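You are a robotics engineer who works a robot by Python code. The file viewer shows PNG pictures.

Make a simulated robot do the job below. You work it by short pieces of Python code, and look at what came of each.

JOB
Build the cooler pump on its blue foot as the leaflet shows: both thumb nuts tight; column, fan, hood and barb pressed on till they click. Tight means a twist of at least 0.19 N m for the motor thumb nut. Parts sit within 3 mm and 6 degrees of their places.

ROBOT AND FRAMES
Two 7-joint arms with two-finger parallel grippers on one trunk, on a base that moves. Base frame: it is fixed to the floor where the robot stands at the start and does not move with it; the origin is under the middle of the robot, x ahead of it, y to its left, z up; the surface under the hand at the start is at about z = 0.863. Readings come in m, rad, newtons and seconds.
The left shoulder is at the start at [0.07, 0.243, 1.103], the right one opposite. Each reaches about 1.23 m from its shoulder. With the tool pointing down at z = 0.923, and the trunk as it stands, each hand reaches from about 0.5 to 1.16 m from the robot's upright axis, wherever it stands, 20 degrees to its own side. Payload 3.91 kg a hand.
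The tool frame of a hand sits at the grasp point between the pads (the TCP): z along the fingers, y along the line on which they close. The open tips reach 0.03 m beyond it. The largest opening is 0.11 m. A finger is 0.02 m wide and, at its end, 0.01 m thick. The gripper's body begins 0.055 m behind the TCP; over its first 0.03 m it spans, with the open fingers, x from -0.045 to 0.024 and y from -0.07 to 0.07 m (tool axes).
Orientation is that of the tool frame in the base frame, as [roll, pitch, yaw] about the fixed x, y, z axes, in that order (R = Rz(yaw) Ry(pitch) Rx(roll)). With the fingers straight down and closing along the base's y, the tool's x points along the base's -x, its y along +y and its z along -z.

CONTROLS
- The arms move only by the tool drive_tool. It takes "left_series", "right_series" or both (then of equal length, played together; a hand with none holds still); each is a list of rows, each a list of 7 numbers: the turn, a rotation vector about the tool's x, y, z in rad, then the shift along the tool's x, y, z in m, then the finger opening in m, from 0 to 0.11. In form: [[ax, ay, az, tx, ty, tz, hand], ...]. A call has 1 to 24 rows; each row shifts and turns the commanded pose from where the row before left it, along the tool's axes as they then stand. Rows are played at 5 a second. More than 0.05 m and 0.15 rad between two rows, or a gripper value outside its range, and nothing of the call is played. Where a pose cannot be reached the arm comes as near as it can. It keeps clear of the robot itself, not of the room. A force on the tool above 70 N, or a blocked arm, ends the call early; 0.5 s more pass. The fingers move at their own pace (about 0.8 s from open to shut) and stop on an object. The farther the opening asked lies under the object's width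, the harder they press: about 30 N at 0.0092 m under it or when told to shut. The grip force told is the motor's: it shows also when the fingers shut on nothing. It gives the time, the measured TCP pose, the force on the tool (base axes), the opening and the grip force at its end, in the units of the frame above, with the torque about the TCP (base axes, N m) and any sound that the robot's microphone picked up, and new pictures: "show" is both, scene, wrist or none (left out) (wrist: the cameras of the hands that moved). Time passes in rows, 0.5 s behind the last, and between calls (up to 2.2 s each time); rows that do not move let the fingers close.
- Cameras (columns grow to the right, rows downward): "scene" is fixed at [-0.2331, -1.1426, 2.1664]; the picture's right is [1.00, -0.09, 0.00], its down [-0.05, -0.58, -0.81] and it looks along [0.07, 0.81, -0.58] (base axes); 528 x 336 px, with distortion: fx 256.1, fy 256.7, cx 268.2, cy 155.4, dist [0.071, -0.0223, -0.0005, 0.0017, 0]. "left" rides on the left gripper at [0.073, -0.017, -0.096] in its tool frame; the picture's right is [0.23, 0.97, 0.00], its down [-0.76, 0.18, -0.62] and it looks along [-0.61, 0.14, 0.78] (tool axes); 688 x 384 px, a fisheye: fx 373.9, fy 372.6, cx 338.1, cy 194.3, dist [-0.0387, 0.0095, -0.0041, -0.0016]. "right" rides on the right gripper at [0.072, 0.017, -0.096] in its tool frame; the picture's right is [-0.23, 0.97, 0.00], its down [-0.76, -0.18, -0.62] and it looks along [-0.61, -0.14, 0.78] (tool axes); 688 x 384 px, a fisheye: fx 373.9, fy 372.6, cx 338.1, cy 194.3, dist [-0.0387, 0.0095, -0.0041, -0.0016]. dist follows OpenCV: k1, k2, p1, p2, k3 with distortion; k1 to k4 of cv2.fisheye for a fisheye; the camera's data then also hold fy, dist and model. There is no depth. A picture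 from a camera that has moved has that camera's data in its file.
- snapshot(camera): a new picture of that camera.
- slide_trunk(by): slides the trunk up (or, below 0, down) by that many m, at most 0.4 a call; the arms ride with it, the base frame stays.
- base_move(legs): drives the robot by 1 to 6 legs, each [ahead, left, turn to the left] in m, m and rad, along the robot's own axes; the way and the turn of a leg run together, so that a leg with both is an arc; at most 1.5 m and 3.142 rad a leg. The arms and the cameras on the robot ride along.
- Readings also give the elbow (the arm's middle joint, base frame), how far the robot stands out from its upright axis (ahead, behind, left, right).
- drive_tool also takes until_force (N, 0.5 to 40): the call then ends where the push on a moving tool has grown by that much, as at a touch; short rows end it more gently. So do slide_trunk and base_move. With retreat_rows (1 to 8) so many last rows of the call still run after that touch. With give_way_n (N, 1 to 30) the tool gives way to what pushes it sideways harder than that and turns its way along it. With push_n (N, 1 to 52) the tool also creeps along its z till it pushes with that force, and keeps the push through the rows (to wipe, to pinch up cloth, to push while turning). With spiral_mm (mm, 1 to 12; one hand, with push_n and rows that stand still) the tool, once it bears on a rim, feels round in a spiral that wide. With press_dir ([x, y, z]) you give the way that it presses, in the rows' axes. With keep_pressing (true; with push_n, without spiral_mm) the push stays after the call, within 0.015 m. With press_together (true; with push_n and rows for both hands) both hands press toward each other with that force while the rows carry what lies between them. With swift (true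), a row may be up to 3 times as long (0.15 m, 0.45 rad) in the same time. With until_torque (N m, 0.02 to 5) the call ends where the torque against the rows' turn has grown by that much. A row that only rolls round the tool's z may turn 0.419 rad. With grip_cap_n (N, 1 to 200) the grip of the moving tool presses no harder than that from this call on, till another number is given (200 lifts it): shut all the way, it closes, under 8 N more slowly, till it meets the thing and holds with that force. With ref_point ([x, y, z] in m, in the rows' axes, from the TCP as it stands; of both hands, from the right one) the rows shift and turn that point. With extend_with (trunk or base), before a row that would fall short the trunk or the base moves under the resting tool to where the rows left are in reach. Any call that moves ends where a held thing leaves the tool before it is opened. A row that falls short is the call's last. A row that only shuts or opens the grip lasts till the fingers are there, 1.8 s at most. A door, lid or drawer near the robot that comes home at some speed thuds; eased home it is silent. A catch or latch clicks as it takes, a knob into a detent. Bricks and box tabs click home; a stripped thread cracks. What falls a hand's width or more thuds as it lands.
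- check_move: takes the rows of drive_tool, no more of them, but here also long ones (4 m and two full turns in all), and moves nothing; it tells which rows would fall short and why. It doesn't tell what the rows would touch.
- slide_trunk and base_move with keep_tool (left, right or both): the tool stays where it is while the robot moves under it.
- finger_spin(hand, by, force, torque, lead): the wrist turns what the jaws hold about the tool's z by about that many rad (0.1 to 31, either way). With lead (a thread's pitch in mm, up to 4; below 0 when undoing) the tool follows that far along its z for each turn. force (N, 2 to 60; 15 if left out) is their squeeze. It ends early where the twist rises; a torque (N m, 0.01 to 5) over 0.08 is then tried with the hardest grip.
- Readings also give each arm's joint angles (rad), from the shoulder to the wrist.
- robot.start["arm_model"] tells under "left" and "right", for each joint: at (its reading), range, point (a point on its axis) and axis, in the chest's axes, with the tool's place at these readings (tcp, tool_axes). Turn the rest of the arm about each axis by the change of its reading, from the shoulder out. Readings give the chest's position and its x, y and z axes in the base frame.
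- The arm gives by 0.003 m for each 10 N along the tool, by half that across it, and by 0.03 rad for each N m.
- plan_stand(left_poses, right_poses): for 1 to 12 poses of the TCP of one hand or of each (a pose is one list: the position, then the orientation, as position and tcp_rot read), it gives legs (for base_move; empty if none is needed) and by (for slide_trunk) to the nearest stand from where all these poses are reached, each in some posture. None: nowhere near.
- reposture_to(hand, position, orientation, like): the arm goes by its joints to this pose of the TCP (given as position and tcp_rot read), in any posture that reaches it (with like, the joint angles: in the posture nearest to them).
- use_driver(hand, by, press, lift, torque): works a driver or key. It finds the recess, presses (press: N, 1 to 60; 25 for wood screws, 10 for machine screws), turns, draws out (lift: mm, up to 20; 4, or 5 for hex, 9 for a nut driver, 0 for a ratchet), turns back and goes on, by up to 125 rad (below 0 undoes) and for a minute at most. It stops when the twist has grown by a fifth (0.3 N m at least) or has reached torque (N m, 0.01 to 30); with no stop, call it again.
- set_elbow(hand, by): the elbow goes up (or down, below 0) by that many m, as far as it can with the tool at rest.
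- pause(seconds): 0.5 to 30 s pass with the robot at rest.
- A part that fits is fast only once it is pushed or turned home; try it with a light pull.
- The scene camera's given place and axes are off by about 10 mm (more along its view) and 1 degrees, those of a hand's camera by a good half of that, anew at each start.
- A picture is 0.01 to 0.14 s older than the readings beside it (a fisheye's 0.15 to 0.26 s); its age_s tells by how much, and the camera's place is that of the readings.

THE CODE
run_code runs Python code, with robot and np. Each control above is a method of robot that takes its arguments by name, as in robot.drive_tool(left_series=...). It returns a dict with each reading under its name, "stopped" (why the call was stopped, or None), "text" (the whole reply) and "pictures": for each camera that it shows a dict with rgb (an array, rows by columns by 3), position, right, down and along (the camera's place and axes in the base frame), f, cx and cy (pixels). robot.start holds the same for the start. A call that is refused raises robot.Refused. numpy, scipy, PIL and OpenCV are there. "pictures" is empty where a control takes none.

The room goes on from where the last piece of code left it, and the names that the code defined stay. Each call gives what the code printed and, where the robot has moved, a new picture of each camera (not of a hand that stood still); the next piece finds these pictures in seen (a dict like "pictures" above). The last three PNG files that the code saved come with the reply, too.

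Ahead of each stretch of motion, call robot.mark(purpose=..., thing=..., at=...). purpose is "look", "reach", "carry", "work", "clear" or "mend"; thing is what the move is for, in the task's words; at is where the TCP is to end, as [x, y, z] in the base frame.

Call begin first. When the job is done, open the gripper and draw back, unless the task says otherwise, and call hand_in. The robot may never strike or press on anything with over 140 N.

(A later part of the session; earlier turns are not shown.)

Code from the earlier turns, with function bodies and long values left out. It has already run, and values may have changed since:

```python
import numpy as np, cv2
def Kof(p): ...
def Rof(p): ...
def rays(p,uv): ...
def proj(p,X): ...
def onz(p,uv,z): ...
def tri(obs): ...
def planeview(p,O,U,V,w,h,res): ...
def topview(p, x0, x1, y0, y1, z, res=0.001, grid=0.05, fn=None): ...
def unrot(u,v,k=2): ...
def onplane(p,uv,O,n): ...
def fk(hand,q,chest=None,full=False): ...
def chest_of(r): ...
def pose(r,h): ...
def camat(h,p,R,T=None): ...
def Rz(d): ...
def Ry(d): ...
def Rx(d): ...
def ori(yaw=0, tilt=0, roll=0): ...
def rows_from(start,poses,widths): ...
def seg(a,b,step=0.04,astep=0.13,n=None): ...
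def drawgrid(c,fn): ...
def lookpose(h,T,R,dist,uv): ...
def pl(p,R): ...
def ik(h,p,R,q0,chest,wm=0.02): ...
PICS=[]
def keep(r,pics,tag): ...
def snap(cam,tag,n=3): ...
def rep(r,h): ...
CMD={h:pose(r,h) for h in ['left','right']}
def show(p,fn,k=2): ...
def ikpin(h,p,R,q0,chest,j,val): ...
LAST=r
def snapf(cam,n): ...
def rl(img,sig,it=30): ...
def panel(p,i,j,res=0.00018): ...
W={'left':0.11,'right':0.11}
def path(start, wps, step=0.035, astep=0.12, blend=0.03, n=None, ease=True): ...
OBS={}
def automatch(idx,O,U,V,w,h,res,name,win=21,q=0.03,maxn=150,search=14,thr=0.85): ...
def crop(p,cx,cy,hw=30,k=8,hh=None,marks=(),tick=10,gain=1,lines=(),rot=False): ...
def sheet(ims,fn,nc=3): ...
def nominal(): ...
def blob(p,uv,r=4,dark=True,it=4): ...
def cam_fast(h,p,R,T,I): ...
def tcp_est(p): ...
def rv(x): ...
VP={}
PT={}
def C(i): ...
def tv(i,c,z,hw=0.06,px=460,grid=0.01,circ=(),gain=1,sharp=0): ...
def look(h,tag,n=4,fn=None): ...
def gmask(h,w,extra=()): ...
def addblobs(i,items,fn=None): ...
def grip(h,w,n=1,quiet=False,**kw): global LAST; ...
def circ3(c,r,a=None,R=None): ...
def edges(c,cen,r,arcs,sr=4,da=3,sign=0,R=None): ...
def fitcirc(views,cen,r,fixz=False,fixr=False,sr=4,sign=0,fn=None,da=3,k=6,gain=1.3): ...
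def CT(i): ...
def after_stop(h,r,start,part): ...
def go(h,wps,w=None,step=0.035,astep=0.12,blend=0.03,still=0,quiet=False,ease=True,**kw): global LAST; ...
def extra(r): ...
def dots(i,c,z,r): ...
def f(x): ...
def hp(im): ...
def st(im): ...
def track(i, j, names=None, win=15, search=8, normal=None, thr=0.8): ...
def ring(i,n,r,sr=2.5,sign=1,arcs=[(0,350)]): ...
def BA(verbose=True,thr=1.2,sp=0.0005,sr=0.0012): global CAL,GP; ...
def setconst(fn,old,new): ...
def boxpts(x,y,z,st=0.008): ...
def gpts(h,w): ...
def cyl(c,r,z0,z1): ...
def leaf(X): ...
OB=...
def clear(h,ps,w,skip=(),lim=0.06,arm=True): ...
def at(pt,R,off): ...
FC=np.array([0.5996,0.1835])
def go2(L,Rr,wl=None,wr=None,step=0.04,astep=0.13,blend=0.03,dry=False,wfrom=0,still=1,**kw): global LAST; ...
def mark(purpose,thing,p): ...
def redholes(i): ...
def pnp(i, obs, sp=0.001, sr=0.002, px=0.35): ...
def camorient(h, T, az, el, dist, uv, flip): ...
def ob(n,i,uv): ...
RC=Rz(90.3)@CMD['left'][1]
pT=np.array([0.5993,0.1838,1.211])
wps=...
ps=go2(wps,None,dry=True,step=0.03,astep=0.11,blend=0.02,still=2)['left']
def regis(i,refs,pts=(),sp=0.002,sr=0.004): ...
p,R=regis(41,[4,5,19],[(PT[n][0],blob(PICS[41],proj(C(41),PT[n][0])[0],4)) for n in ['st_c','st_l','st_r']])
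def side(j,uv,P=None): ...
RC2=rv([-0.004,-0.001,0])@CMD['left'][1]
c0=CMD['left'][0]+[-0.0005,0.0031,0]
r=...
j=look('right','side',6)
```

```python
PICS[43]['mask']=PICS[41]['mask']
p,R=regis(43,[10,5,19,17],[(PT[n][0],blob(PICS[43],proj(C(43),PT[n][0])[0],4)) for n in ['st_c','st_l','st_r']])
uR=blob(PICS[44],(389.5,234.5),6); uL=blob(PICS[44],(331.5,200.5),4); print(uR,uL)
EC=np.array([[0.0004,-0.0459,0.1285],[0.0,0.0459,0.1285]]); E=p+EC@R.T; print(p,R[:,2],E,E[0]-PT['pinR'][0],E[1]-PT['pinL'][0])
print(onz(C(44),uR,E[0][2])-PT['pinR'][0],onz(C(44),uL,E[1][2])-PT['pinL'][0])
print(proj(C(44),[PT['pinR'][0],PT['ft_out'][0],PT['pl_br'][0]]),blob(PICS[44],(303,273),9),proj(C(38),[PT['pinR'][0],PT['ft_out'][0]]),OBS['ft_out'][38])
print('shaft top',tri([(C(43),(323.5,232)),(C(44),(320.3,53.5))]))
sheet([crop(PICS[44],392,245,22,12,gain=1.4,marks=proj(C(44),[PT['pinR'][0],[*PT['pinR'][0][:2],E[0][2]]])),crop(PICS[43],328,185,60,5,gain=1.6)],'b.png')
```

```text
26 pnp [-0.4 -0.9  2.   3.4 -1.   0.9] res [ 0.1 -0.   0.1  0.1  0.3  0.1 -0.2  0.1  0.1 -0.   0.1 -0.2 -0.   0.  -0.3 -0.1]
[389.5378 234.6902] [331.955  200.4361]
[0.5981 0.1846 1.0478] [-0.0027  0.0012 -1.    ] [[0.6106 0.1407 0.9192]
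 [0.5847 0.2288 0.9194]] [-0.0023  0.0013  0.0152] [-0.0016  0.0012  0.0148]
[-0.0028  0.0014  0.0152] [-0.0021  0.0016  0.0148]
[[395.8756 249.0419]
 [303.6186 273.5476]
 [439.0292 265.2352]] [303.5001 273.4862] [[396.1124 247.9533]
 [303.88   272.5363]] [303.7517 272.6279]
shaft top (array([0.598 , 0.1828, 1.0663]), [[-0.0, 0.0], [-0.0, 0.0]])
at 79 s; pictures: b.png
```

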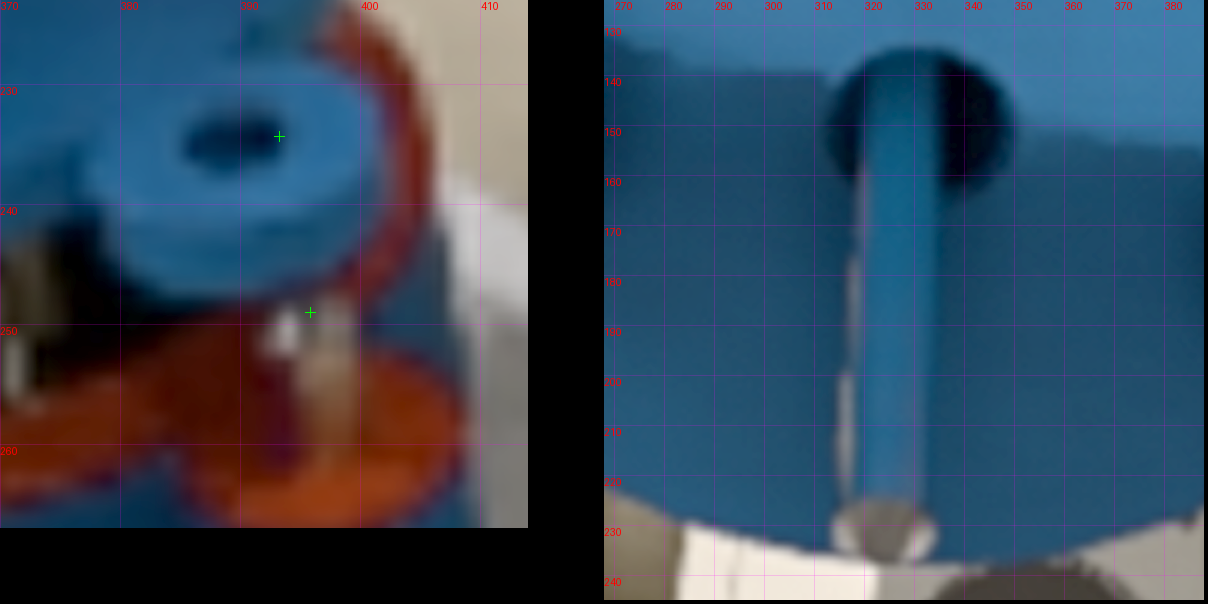

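```python
c0=CMD['left'][0]+[0.0023,-0.0013,0]
r=go('left',[(c0-[0,0,0.003],None),(c0-[0,0,0.022],None)],step=0.002,blend=0.001,until_force=4)
i=look('left','column touch'); j=look('right','side',6); regis(j,[38])
uR=blob(PICS[j],proj(C(j),pose(r,'left')[0]+pose(r,'left')[1]@EC[0]+[0,0,0.001])[0],6); print(uR,side(j,uR,PT['pinR'][0])-PT['pinR'][0])
sheet([crop(PICS[j],350,240,75,8,hh=50,gain=1.4)],'b.png')
```

```text
t 81.9 stop stopped in row 12 (left hand): the force on the tool changed by as much as was asked; the commanded pose now lies on the row's line, as far along as the tool got pos [0.6001, 0.184, 1.0308] rot [-3.139, 0.002, -2.851] F [-0.4, -0.1, -0.2] M [-0.01, 0.01, 0.03] w 0.0812 g 29.6 q [1.265, 0.922, -1.419, 2.217, 1.361, -1.602, 1.566]
   err mm [-2.  -1.9  5.8] deg [ 0.12 -0.09  0.05]
view 45 column touch tcp [0.6006 0.1845 1.0316] minus cmd mm [-1.5 -1.4  0.8] mrad [ 2.  -0.6  0.1]
view 46 side tcp [0.5578 0.0076 1.0409] minus cmd mm [-1.1 -1.8  0.3] mrad [-2.8  2.6  3.8]
89 pnp [-0.1 -0.1 -1.5  2.7 -1.6  1. ] res [ 0.1 -0.3 -0.1 -0.3 -0.   0.  -0.1  0.3 -0.1 -0.1  0.1 -0.   0.   0.2 -0.1  0.1]
[397.6484 252.3746] [ 0.001  -0.0003 -0.0038]
at 82 s; pictures: scene, left, b.png
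```

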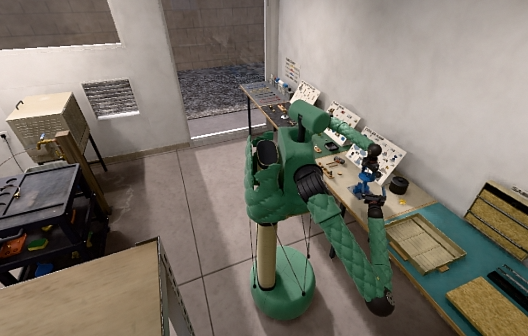

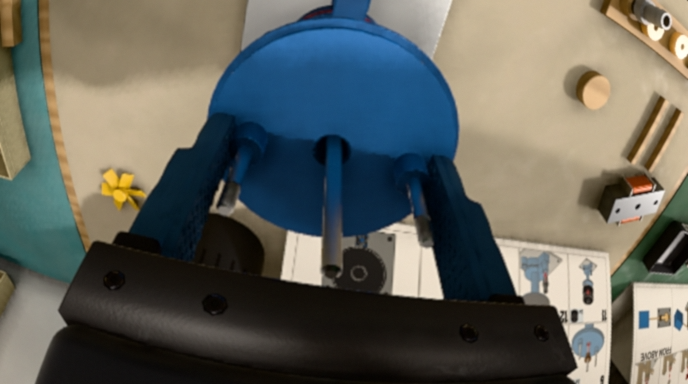

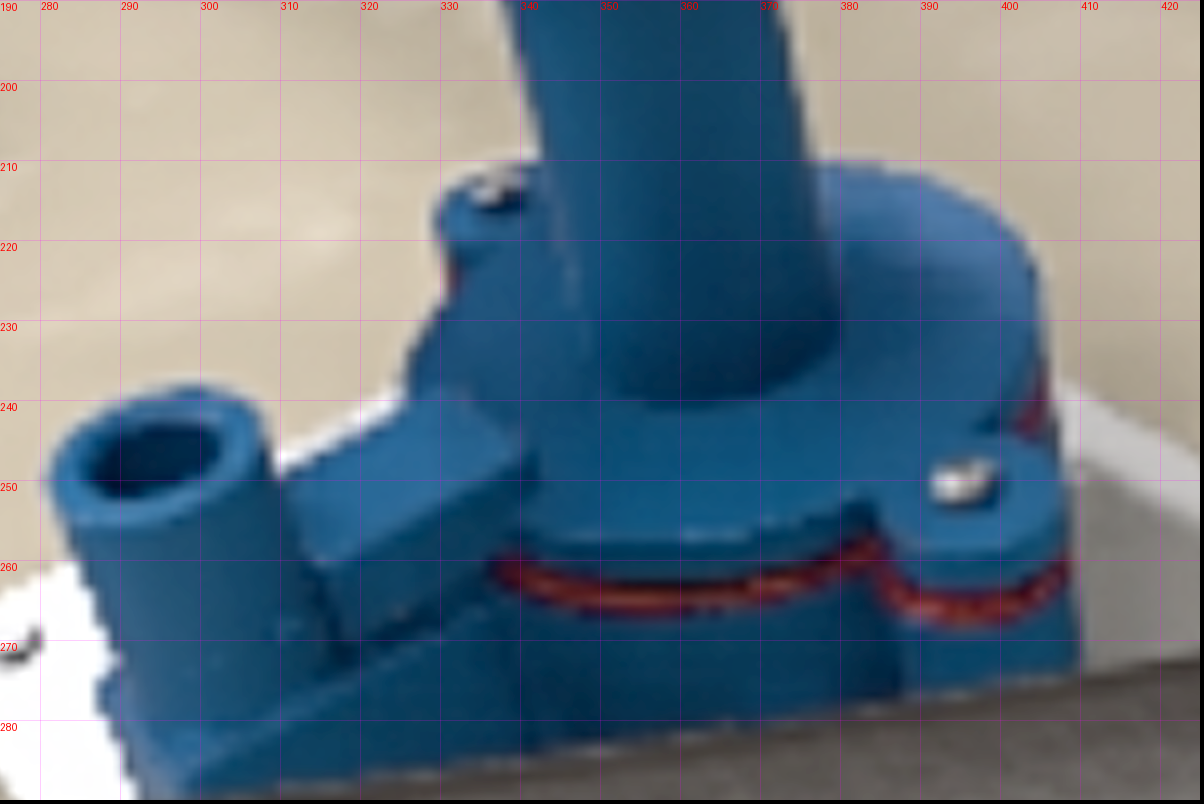

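```python
mark('work','column',CMD['left'][0]-[0,0,0.002])
CZ=CMD['left'][0].copy()
r=go('left',[(CZ+[-0.0003,0,-0.011],None)],step=0.0015,until_force=28,still=1)
print(r['text'])
i=look('left','column pressed'); j=look('right','side',6); regis(j,[38])
sheet([crop(PICS[j],350,240,75,8,hh=50,gain=1.4)],'b.png')
```

```text
t 84.1 stop None pos [0.6006, 0.1835, 1.0296] rot [-3.141, 0.0, -2.851] F [-7.0, 1.3, 21.9] M [0.03, 0.18, 0.02] w 0.0812 g 29.8 q [1.26, 0.92, -1.419, 2.211, 1.36, -1.604, 1.562]
   err mm [-1.2 -2.4  9.8] deg [0.2  0.05 0.05]
    heard : snap
time_s: 84.1
left_position: [0.6006, 0.1835, 1.0296]
left_tcp_rot: [-3.141, 0.0, -2.851]
left_ft_force: [-7.0, 1.3, 21.9]
left_torque: [0.03, 0.18, 0.02]
left_width: 0.0812
left_grip_force: 29.8
left_joint angles: [1.26, 0.92, -1.419, 2.211, 1.36, -1.604, 1.562]
left_elbow: [0.4112, 0.6509, 1.2163]
right_position: [0.5571, 0.007, 1.0413]
right_tcp_rot: [-0.011, -1.38, -1.877]
right_ft_force: [1.0, 0.2, -0.1]
right_torque: [-0.02, 0.01, -0.03]
right_width: 0.11
right_grip_force: 0.0
right_joint angles: [0.604, 0.86, -1.185, 2.22, -2.475, -0.161, 0.199]
right_elbow: [0.2956, -0.63, 1.014]
left joints allow a turn about the tool's z of: [4.538, -1.396]
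trunk travel left (down, up): [-0.763, 0.177]
robot x, y, heading: [-0.0015, -0.0028, -0.001]
stands out: [0.653, 0.27, 0.734, 0.72]
chest position: [0.0079, 0.0006, 1.3177]
chest axes: [[1.0, 0.0, -0.0054], [0.0, 1.0, 0.0], [0.0054, 0.0, 1.0]]
heard: snap
view 47 column pressed tcp [0.5995 0.1838 1.0297] minus cmd mm [-2.3 -2.1  9.9] mrad [2.6 0.9 0.8]
view 48 side tcp [0.5571 0.0072 1.0409] minus cmd mm [-1.9 -2.2  0.4] mrad [-2.5  3.5  3.7]
87 pnp [ 0.1 -0.5 -1.4  3.  -3.4  1.5] res [-0.2 -0.3 -0.1 -0.1 -0.1  0.1 -0.  -0.   0.1 -0.2  0.2  0.3 -0.   0.  -0.1  0. ]
at 84 s; pictures: scene, b.png
```

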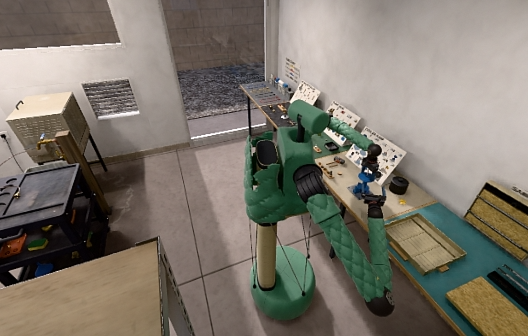

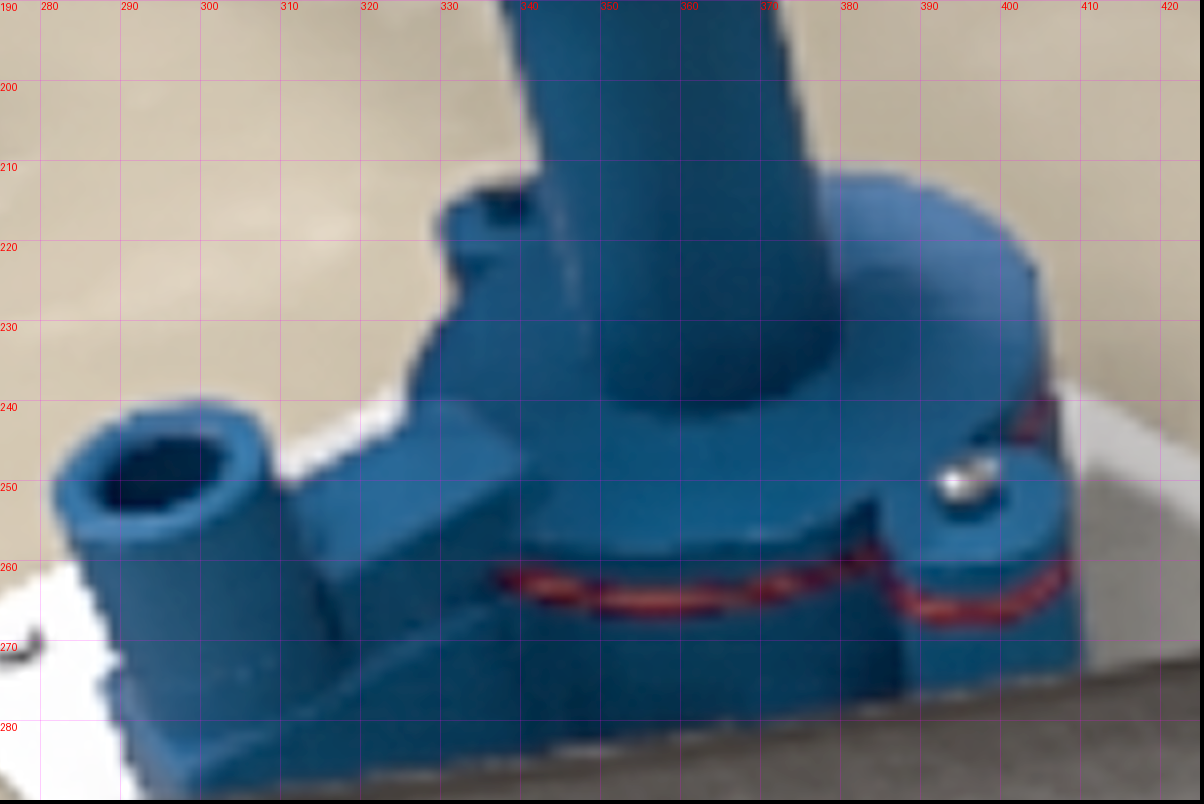

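```python
r=go('left',[(CZ+[-0.0008,-0.0003,0.0035],None)],step=0.005,still=2)
j=look('right','side',6); regis(j,[38])
print(blob(PICS[48],(295,249),11),blob(PICS[j],(295,249),11))
pnp(34,[(PT['pl_bl'][0],blob(PICS[34],(334,50),10)),(PT['pinR'][0],blob(PICS[34],(422,246),7,False))])
print(PT['bush'],PT['sl_peg'])
sheet([crop(PICS[30],62,62,45,7,hh=65,gain=1.3),crop(PICS[9],630,35,58,7,hh=45,gain=1.3),crop(PICS[8],615,28,50,7,hh=32,gain=1.2),crop(PICS[7],345,62,115,4,hh=45)],'a.png',2)
```

```text
t 85.6 stop None pos [0.6006, 0.1836, 1.0296] rot [3.141, -0.004, -2.851] F [-2.2, -2.1, -12.8] M [0.04, -0.01, 0.03] w 0.0812 g 30.0 q [1.26, 0.922, -1.415, 2.218, 1.361, -1.606, 1.567]
   err mm [-0.7 -2.  -4.7] deg [0.2  0.29 0.05]
    left_mean force : [-3.35, -2.0, -12.38]
    right_mean force : [-0.23, 0.03, -0.26]
view 49 side tcp [0.5585 0.0077 1.0412] minus cmd mm [-0.5 -1.8  0.7] mrad [-3.   2.9  2.4]
91 pnp [-0.8 -0.6 -1.1  2.1 -1.1  1.9] res [-0.  -0.2 -0.1 -0.3  0.  -0.2 -0.   0.  -0.  -0.1  0.1 -0.1  0.   0.3 -0.1  0.1]
[296.2251 250.577 ] [295.2024 251.071 ]
pnp [ 2.1  1.4 -0.7 -0.4  0.3  1.3] res [-0.1  0.2  0.1 -0.2]
(array([0.366 , 0.5106, 0.8873]), np.float64(0.08807580447876248)) (array([0.3769, 0.4717, 0.8764]), np.float64(0.13020990646367875))
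at 86 s; pictures: scene, a.png
```

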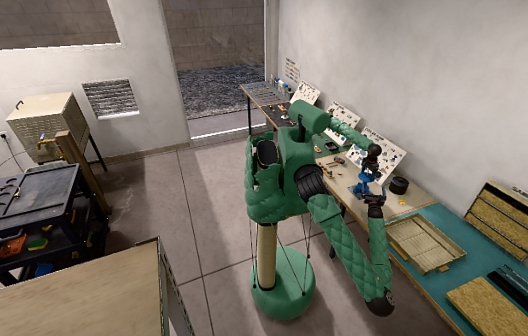

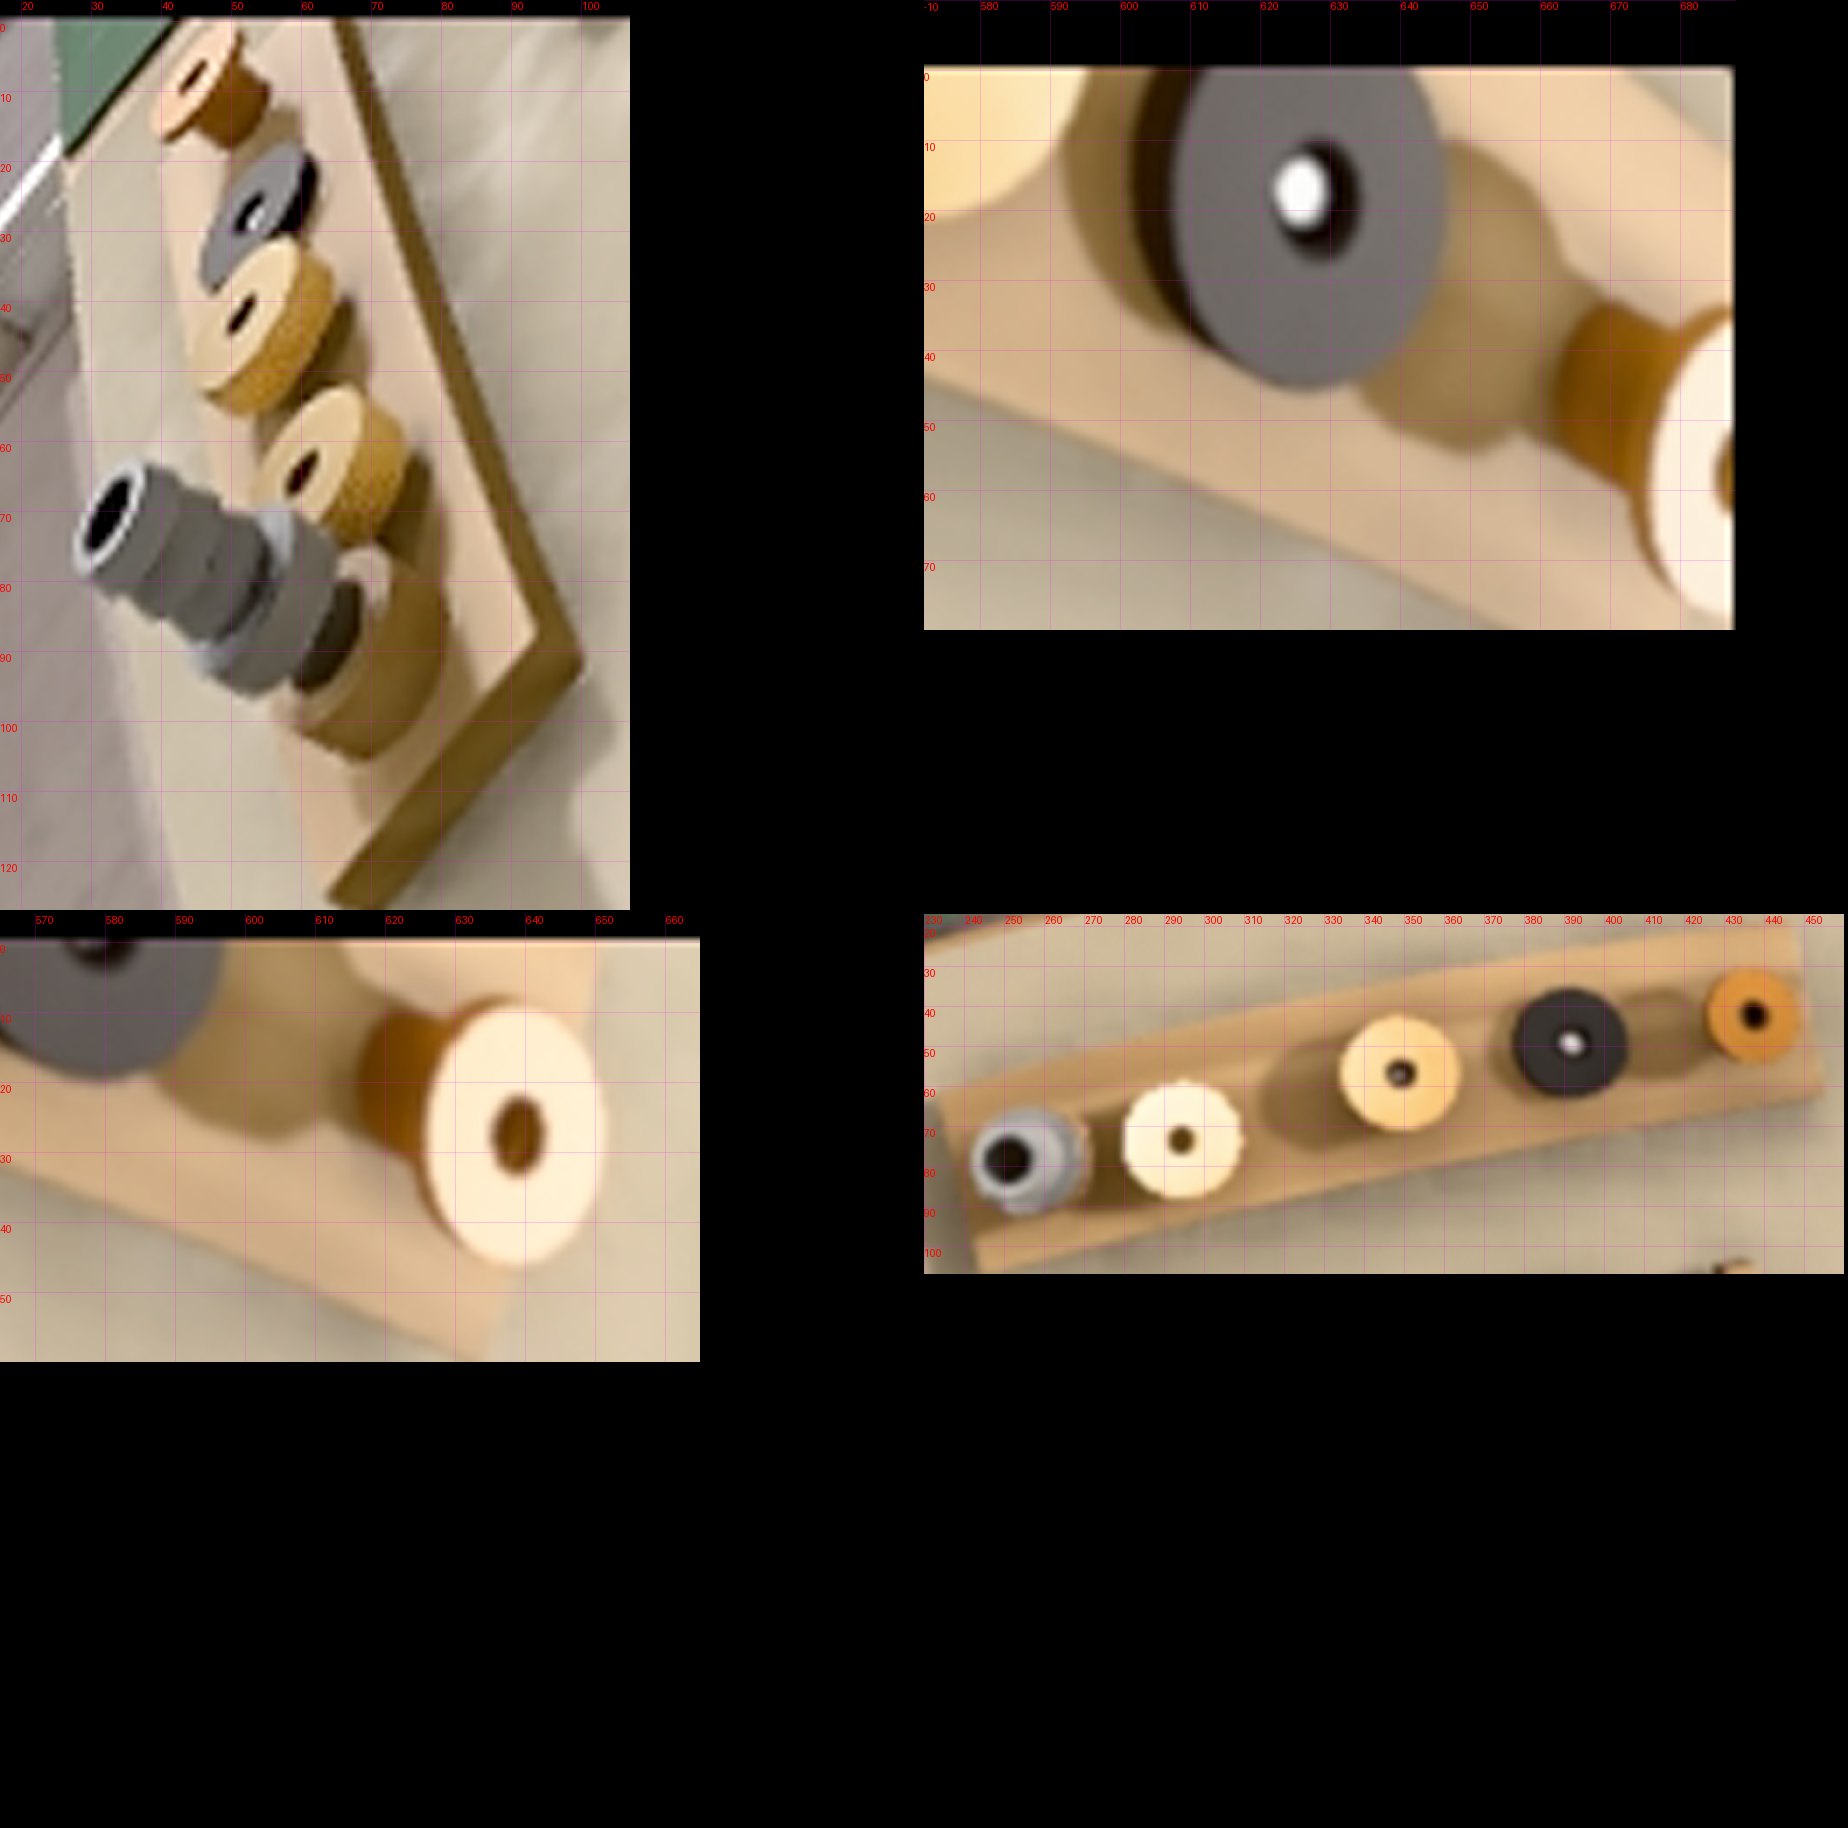

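```python
ob('bush',30,(44.3,8)); ob('sl_c',30,(52.8,27.3)); ob('sl_c',9,(628.3,18.5)); ob('sl_c',7,(391.6,49.3))
ob('nutA',30,(51.4,41.8)); ob('nutA',7,(349,57)); ob('nutB',30,(60.1,64.4)); ob('nutB',7,(294.5,73.5)); ob('barb',30,(32.5,70.6)); ob('barb',7,(251,78.3))
ob('pinR',30,(423.1,247.0)); ob('pl_bl',30,blob(PICS[30],(344,69),10)); ob('pl_bl',24,blob(PICS[24],(270,174),6))
ims=addblobs(24,[('barb',(102,28),7)])+addblobs(37,[('barb',(25,51),10)])+addblobs(43,[('barb',(649,16),7),('nutA',(669,41),4),('st_c',None,4),('st_l',None,4),('st_r',None,4)])+addblobs(41,[('bush',(625,27),3),('st_c',None,4),('st_l',None,4),('st_r',None,4)])
sheet(ims,'a.png',6)
BA()
for n in ['bush','sl_c','sl_peg','nutA','nutB','barb','st_c','st_l','st_r','pinL','pinR']: print(n,PT[n])
R1=ori(-73)
for n in ['bush','sl_c','nutA','nutB','barb']:
    X=PT[n][0]; print(n,robot.check_move(left_series=rows_from(CMD['left'],[(X+[0.03,-0.01,0.13],R1),(X+[0,0,0.07],R1),(X+[0,0,0.025],R1)],[0.04]*3))['text'])
```

```text
n 642 rms 0.23693963928098982
left t [ 0.0809 -0.0154 -0.1012] d [ 0.0088  0.0012 -0.0051 -0.0006 -0.0057  0.004   0.0001  0.3265  0.4784]
right t [ 0.0718  0.0154 -0.0946] d [-0.0007 -0.0012  0.0012 -0.0031 -0.0093 -0.0033 -0.0004  0.6903  0.4959]
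g [-0.0001  0.0096  0.0555  0.0282  0.0232  0.0456 -0.0653  0.0232  0.025  -0.0653]
1 start 170 [ 0.3 -0.  -0.4 -0.1  0.7 -0. ]
2 start 220 [-0.5  0.1  0.  -0.9  0.9  0.4]
3 up 179 [ 0.1  0.9  0.6 -1.8  0.2  0.8]
4 up 319 [-1.4 -0.5  1.3  0.1  0.6 -1.4]
5 leaflet 350 [ 0.4 -0.2 -0.3 -0.8 -0.4 -0.5]
7 tray 101 [ 1.   1.3  0.5 -1.8 -5.1  0.9]
8 over strainer 7 [ 0.2 -0.5  1.4 -0.9  2.   0.7]
9 strainer gripped 8 [-0.2 -0.2 -0.  -1.1 -0.8 -0.6]
10 strainer over foot 83 [-0.6 -0.6  0.3  0.5  2.7 -1. ]
11 strainer near foot 4 [-0.7 -0.7  1.1 -0.5  0.3 -0.4]
13 strainer in 7 [ 0.2  0.2 -0.5 -0.6 -0.2 -0.1]
16 near shaft 2 [-0.6  1.8 -2.4 -3.3 -4.2  0.3]
17 over column 118 [-1.1 -0.1 -1.1  0.  -1.2  0.5]
19 shaft over foot 109 [ 2.6 -1.8  4.5 -1.6 -1.9 -2. ]
21 shaft down 84 [-0.   0.4  0.4  1.5  0.9 -0.8]
23 shaft down 69 [-0.4 -0.6  0.3 -0.5 -0.2 -0. ]
24 shaft down 117 [-0.8 -0.1 -0.7  0.3 -1.   2. ]
30 gasket over pins 7 [ 0.   0.3 -0.   0.2  0.4  0.7]
37 at column 55 [ 0.5  0.2  0.1  0.3 -0.9 -0.2]
38 side view 142 [ 0.9  0.7 -0.1 -3.   0.8 -2.9]
41 column over shaft 53 [ 0.9 -0.4  0.4  0.2 -0.6 -1.9]
42 side 134 [ 0.2 -0.2 -0.4  0.9  0.6 -0.4]
43 column low 28 [-0.5 -0.2  1.6  2.2  0.   0.4]
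44 side 109 [ 0.   0.2 -0.2  0.6 -0.4 -0.1]
46 side 89 [-0.   0.2 -0.2 -0.   0.2  0. ]
48 side 87 [ 0.1 -0.1  0.   0.2 -1.2  0.2]
49 side 91 [-0.6 -0.1 -0.1 -0.1  0.2  0.9]
bush (array([0.366 , 0.5101, 0.8878]), np.float64(0.1577817915346265))
sl_c (array([0.3772, 0.4713, 0.8782]), np.float64(0.4577287910729438))
sl_peg (array([0.377 , 0.4716, 0.876 ]), np.float64(0.02697935198627935))
nutA (array([0.3886, 0.433 , 0.8861]), np.float64(0.07305978471342706))
nutB (array([0.4061, 0.3878, 0.8859]), np.float64(0.024676323333014942))
barb (array([0.4116, 0.3564, 0.9234]), np.float64(0.4435797058417639))
st_c (array([0.5433, 0.5489, 0.889 ]), np.float64(0.20068292565640786))
st_l (array([0.5219, 0.5754, 0.8889]), np.float64(0.17341053249618882))
st_r (array([0.5645, 0.5227, 0.8888]), np.float64(0.24515439342619766))
pinL (array([0.5861, 0.2274, 0.905 ]), np.float64(0.7555108032183779))
pinR (array([0.6127, 0.1391, 0.9046]), np.float64(0.8184133535977681))
bush every row is in reach
sl_c every row is in reach
nutA every row is in reach
nutB every row is in reach
barb left hand would fall short: row 1, 2 (row 1: joint 4 at its end (1 is at the shoulder); short by 0.008 m and 0.052 rad; another posture of the arm reaches the last pose; with extend_with the robot looks for a place from which the rows are in reach)
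at 86 s; pictures: scene, a.png
```

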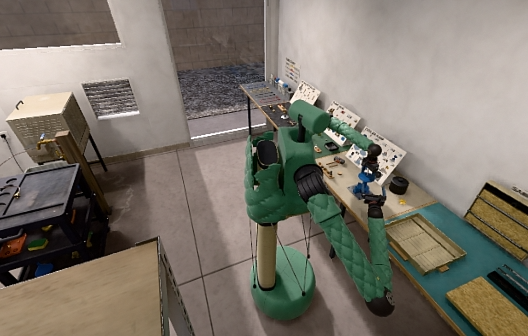

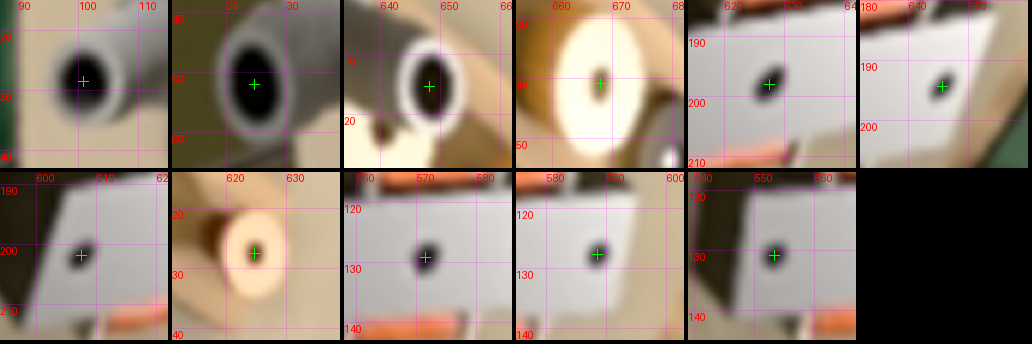

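```python
def relax_open(h,p,w,R=None):
    global LAST
    R=CMD[h][1] if R is None else R; ps=[(np.array(p),R)]*2
    r=robot.drive_tool(**{h+'_series':rows_from(CMD[h],ps,[W[h],w])}); LAST=r; CMD[h]=ps[-1]; W[h]=w; rep(r,h); extra(r); return r
FC=np.array([0.5994,0.1833]); OB['column']=cyl(FC,0.054,0.985,0.9985)
mark('clear','column',[*FC,1.115])
r=relax_open('left',CZ+[-0.001,-0.0005,-0.0003],0.095)
pB=PT['bush'][0]+[0.001,0.001,0.045]
mark('reach','bush',pB-[0,0,0.018])
wps=[([0.601,0.186,1.125],None),([0.53,0.40,1.10],ori(-35)),([0.38,0.507,0.99],ori(-70)),(pB,R1)]
ps=go2(wps,None,dry=True,blend=0.02,still=2)['left']; clear('left',ps,0.095)
r=go2(wps,None,wl=0.036,wfrom=5,blend=0.02,still=2)
i=look('left','over bush'); j=look('right','side',6)
x=fitcirc([(i,[(-160,10)])],PT['bush'][0],0.01,fixz=True); p,R=tcp_est(PICS[i]); print(R.T@(x[:3]-p))
sheet([crop(PICS[i],332,125,70,6,rot=True,gain=1.2),crop(PICS[j],335,110,80,5,gain=1.3)],'a.png')
```

```text
t 86.3 stop None pos [0.5999, 0.184, 1.0319] rot [3.141, -0.005, -2.851] F [0.5, -0.8, 0.6] M [-0.03, -0.02, -0.01] w 0.0952 g 0.1 q [1.262, 0.922, -1.414, 2.213, 1.367, -1.607, 1.564]
every row is in reach
left clearances {('fingers', 'shaft'): (0.0226, 0.22), ('fingers', 'column'): (0.0206, 0.0), ('body', 'shaft'): (0.0404, 0.0), ('fingers', 'table'): (0.0388, 0.98)} q end [ 0.27  1.82 -0.95  2.4   1.21 -0.94 -0.48]
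t 90.9 stop None pos [0.3661, 0.5106, 0.9321] rot [-3.141, -0.004, 1.868] F [0.1, -0.9, 1.1] M [-0.01, 0.0, 0.02] w 0.036 g 0.2 q [1.019, 1.77, -1.6, 2.421, 1.182, -1.126, -0.534]
    left_mean force : [0.03, 0.17, -0.16]
    right_mean force : [0.21, 0.23, -0.06]
view 50 over bush tcp [0.3662 0.5104 0.9318] minus cmd mm [-0.7 -0.8 -1. ] mrad [3.1 1.1 0.5]
view 51 side tcp [0.5573 0.0082 1.0403] minus cmd mm [-1.6 -1.3 -0.2] mrad [-3.9  2.8  3. ]
circle [0.3669 0.5106 0.8878 0.011 ] n [57] rms px 0.19
[-0.0002  0.0007  0.044 ]
at 91 s; pictures: scene, left, a.png
```

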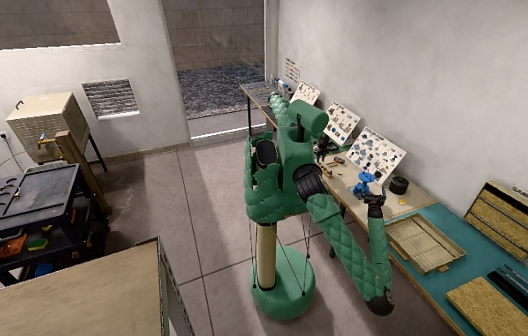

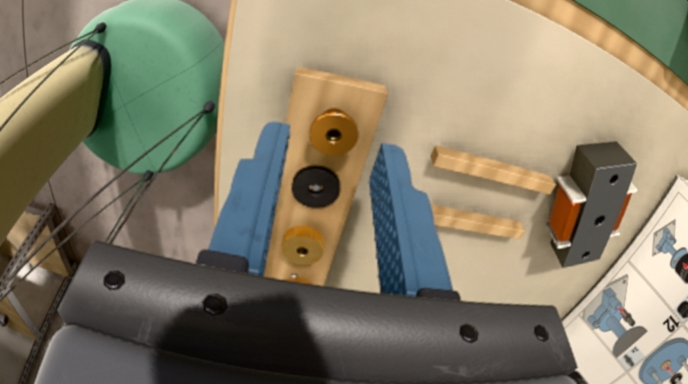

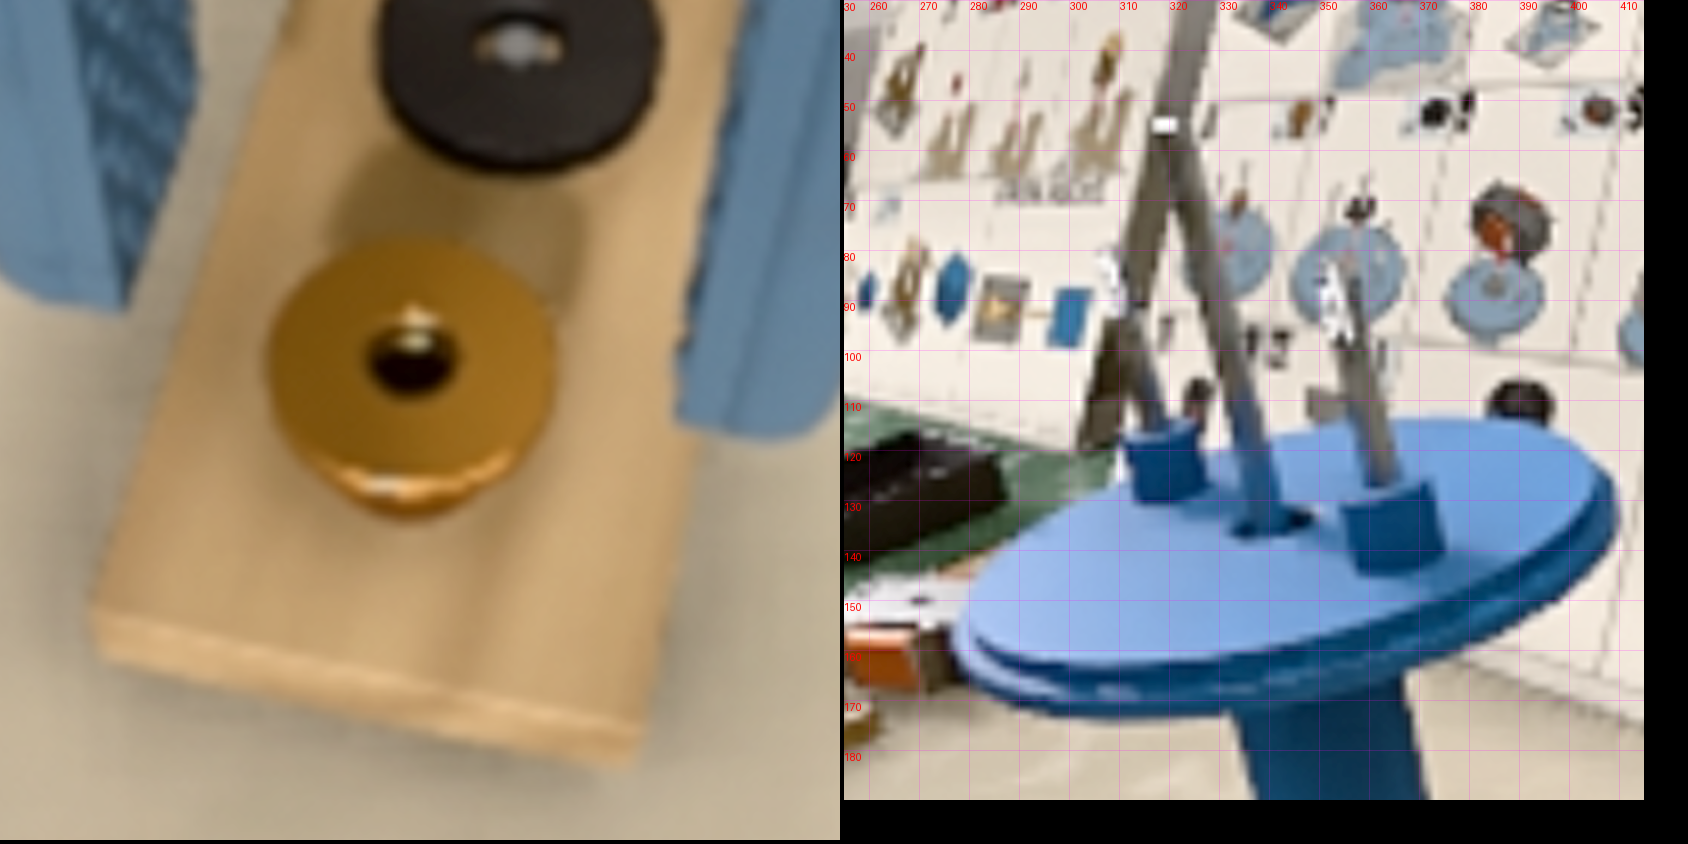

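```python
def tshift(h,d): return CMD[h][0]+CMD[h][1]@np.array(d)
r=go('left',[(tshift('left',[-0.0003,0.0007,0.0182]),None)],step=0.008)
r=grip('left',0.0,grip_cap_n=12)
i=look('left','bush gripped')
ims=addblobs(50,[('st_c',None,8),('st_l',None,8),('st_r',None,7),('nutA',None,8)])+addblobs(i,[('st_c',None,8),('st_l',None,8),('st_r',None,7)])
sheet([crop(PICS[i],332,160,45,8,gain=1.2),crop(PICS[50],332,135,20,16,gain=1.2)],'a.png'); sheet(ims,'b.png',7)
```

```text
t 92.0 stop None pos [0.3669, 0.5098, 0.9145] rot [-3.139, -0.006, 1.868] F [1.0, -0.7, 0.0] M [-0.03, -0.03, -0.02] w 0.036 g 0.0 q [1.0, 1.749, -1.616, 2.405, 1.15, -1.103, -0.517]
   err mm [-0.9 -1.3 -0.1] deg [0.29 0.24 0.03]
t 93.4 stop None pos [0.3668, 0.5098, 0.915] rot [3.14, 0.001, 1.868] F [0.3, 0.7, 0.0] M [0.04, -0.01, -0.04] w 0.0206 g 11.7 q [0.998, 1.752, -1.616, 2.407, 1.154, -1.094, -0.52]
    left_mean force : [-0.23, 0.16, 0.07]
    right_mean force : [0.04, 0.16, -0.22]
view 52 bush gripped tcp [0.3665 0.5097 0.9149] minus cmd mm [-1.2 -1.3  0.4] mrad [-0.7 -1.4  0.1]
at 93 s; pictures: scene, left, a.png, b.png
```

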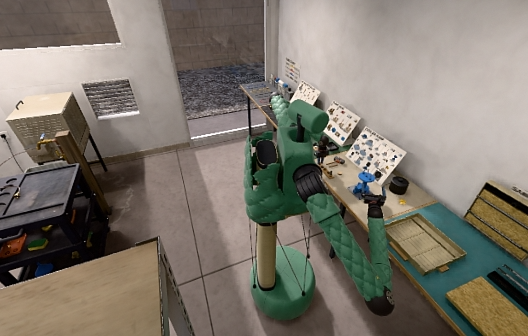

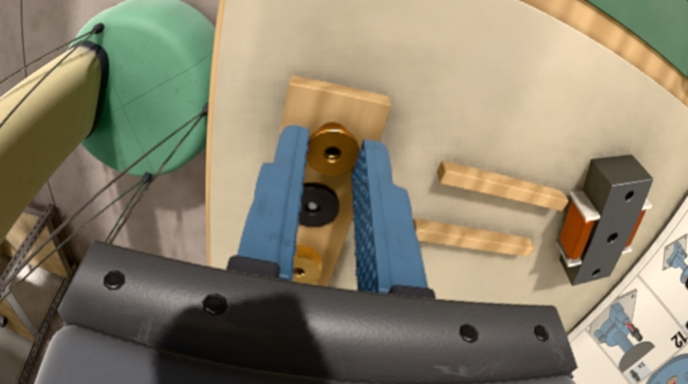

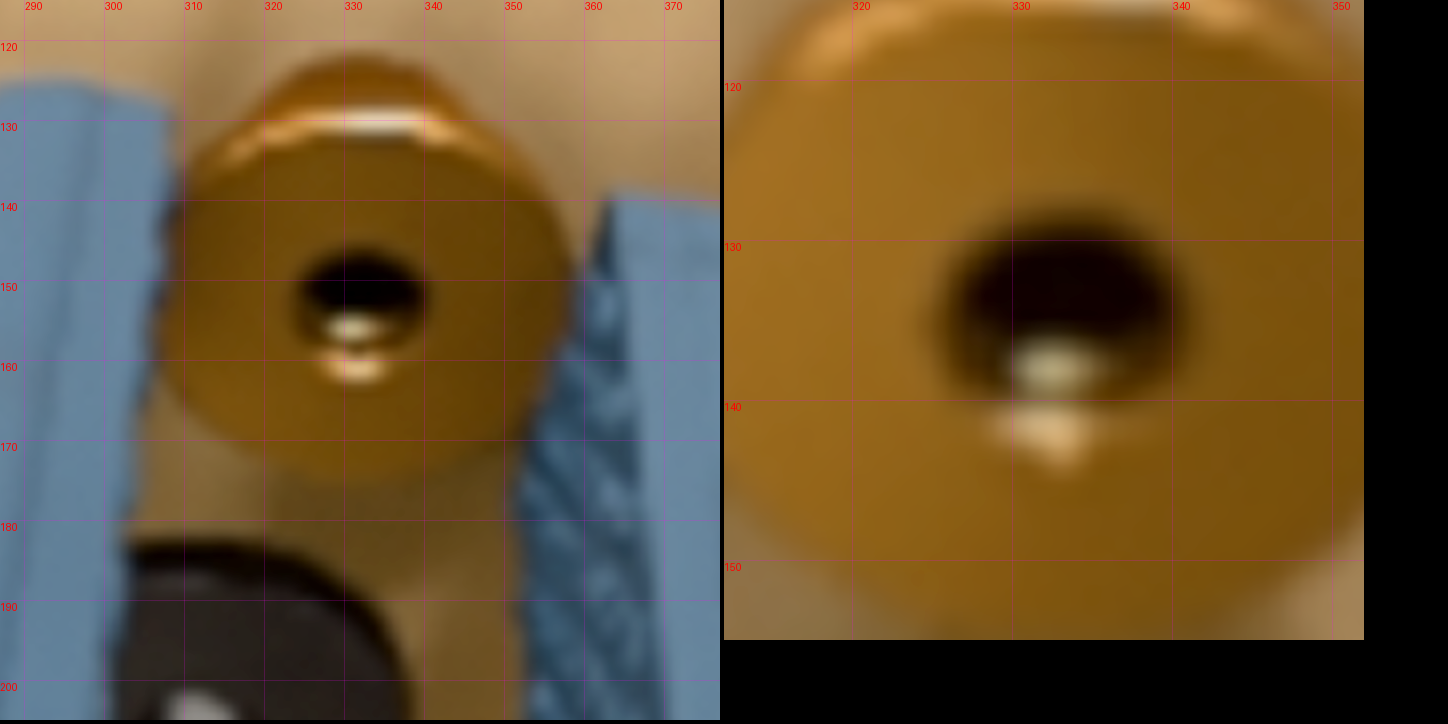

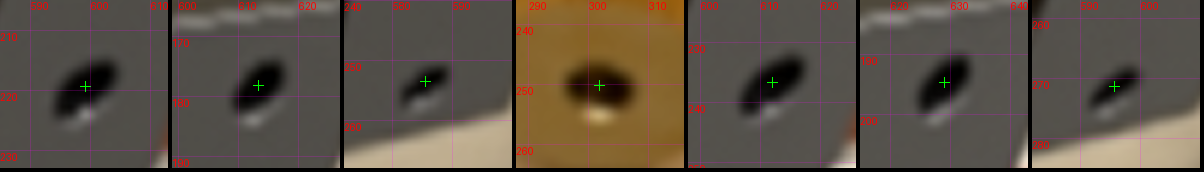

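```python
regis(51,[38]); ST=side(51,(318.8,54.0)); print(ST)
pT=np.array([ST[0]+0.001,0.1845,1.129])
mark('carry','bush',[*FC,1.03])
wps=[(CMD['left'][0]+[0,0,0.045],None),([0.52,0.42,1.10],None),(pT+[-0.002,0.012,0.012],None),(pT,None)]
ps=go2(wps,None,dry=True,blend=0.015,step=0.035,still=2)['left']
r=go2(wps,None,blend=0.015,step=0.035,still=2)
i=look('left','bush over shaft'); j=look('right','side',6); regis(j,[38])
sheet([crop(PICS[i],332,120,55,7,hh=65,gain=1.4),crop(PICS[j],315,45,35,12,gain=1.4)],'a.png')
```

```text
99 pnp [ 0.4  0.5  0.2  0.8 -0.8  0.9] res [-0.1 -0.1 -0.   0.1 -0.2  0.4 -0.1  0.2 -0.1 -0.   0.1 -0.3  0.1 -0.   0.1 -0. ]
[0.5969 0.1836 1.0669]
every row is in reach
t 98.2 stop None pos [0.596, 0.1799, 1.1296] rot [-3.14, -0.001, 1.867] F [-0.1, 0.3, 0.0] M [-0.01, 0.03, 0.01] w 0.0205 g 11.2 q [1.377, 0.913, -1.335, 2.241, 1.522, -1.707, 0.037]
    left_mean force : [0.38, -0.06, -0.2]
    right_mean force : [-0.05, 0.06, -0.09]
view 53 bush over shaft tcp [0.5966 0.1798 1.1291] minus cmd mm [-1.3 -4.7  0.1] mrad [ 0.   2.1 -0.1]
view 54 side tcp [0.5575 0.0074 1.0392] minus cmd mm [-1.5 -2.  -1.3] mrad [-3.5  3.6  4.3]
102 pnp [-0.3  0.3  1.2  1.6 -2.1 -1.6] res [ 0.2 -0.2 -0.  -0.1 -0.  -0.1 -0.2  0.2 -0.   0.1 -0.1 -0.   0.   0.1 -0.   0.2]
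at 98 s; pictures: scene, left, a.png
```

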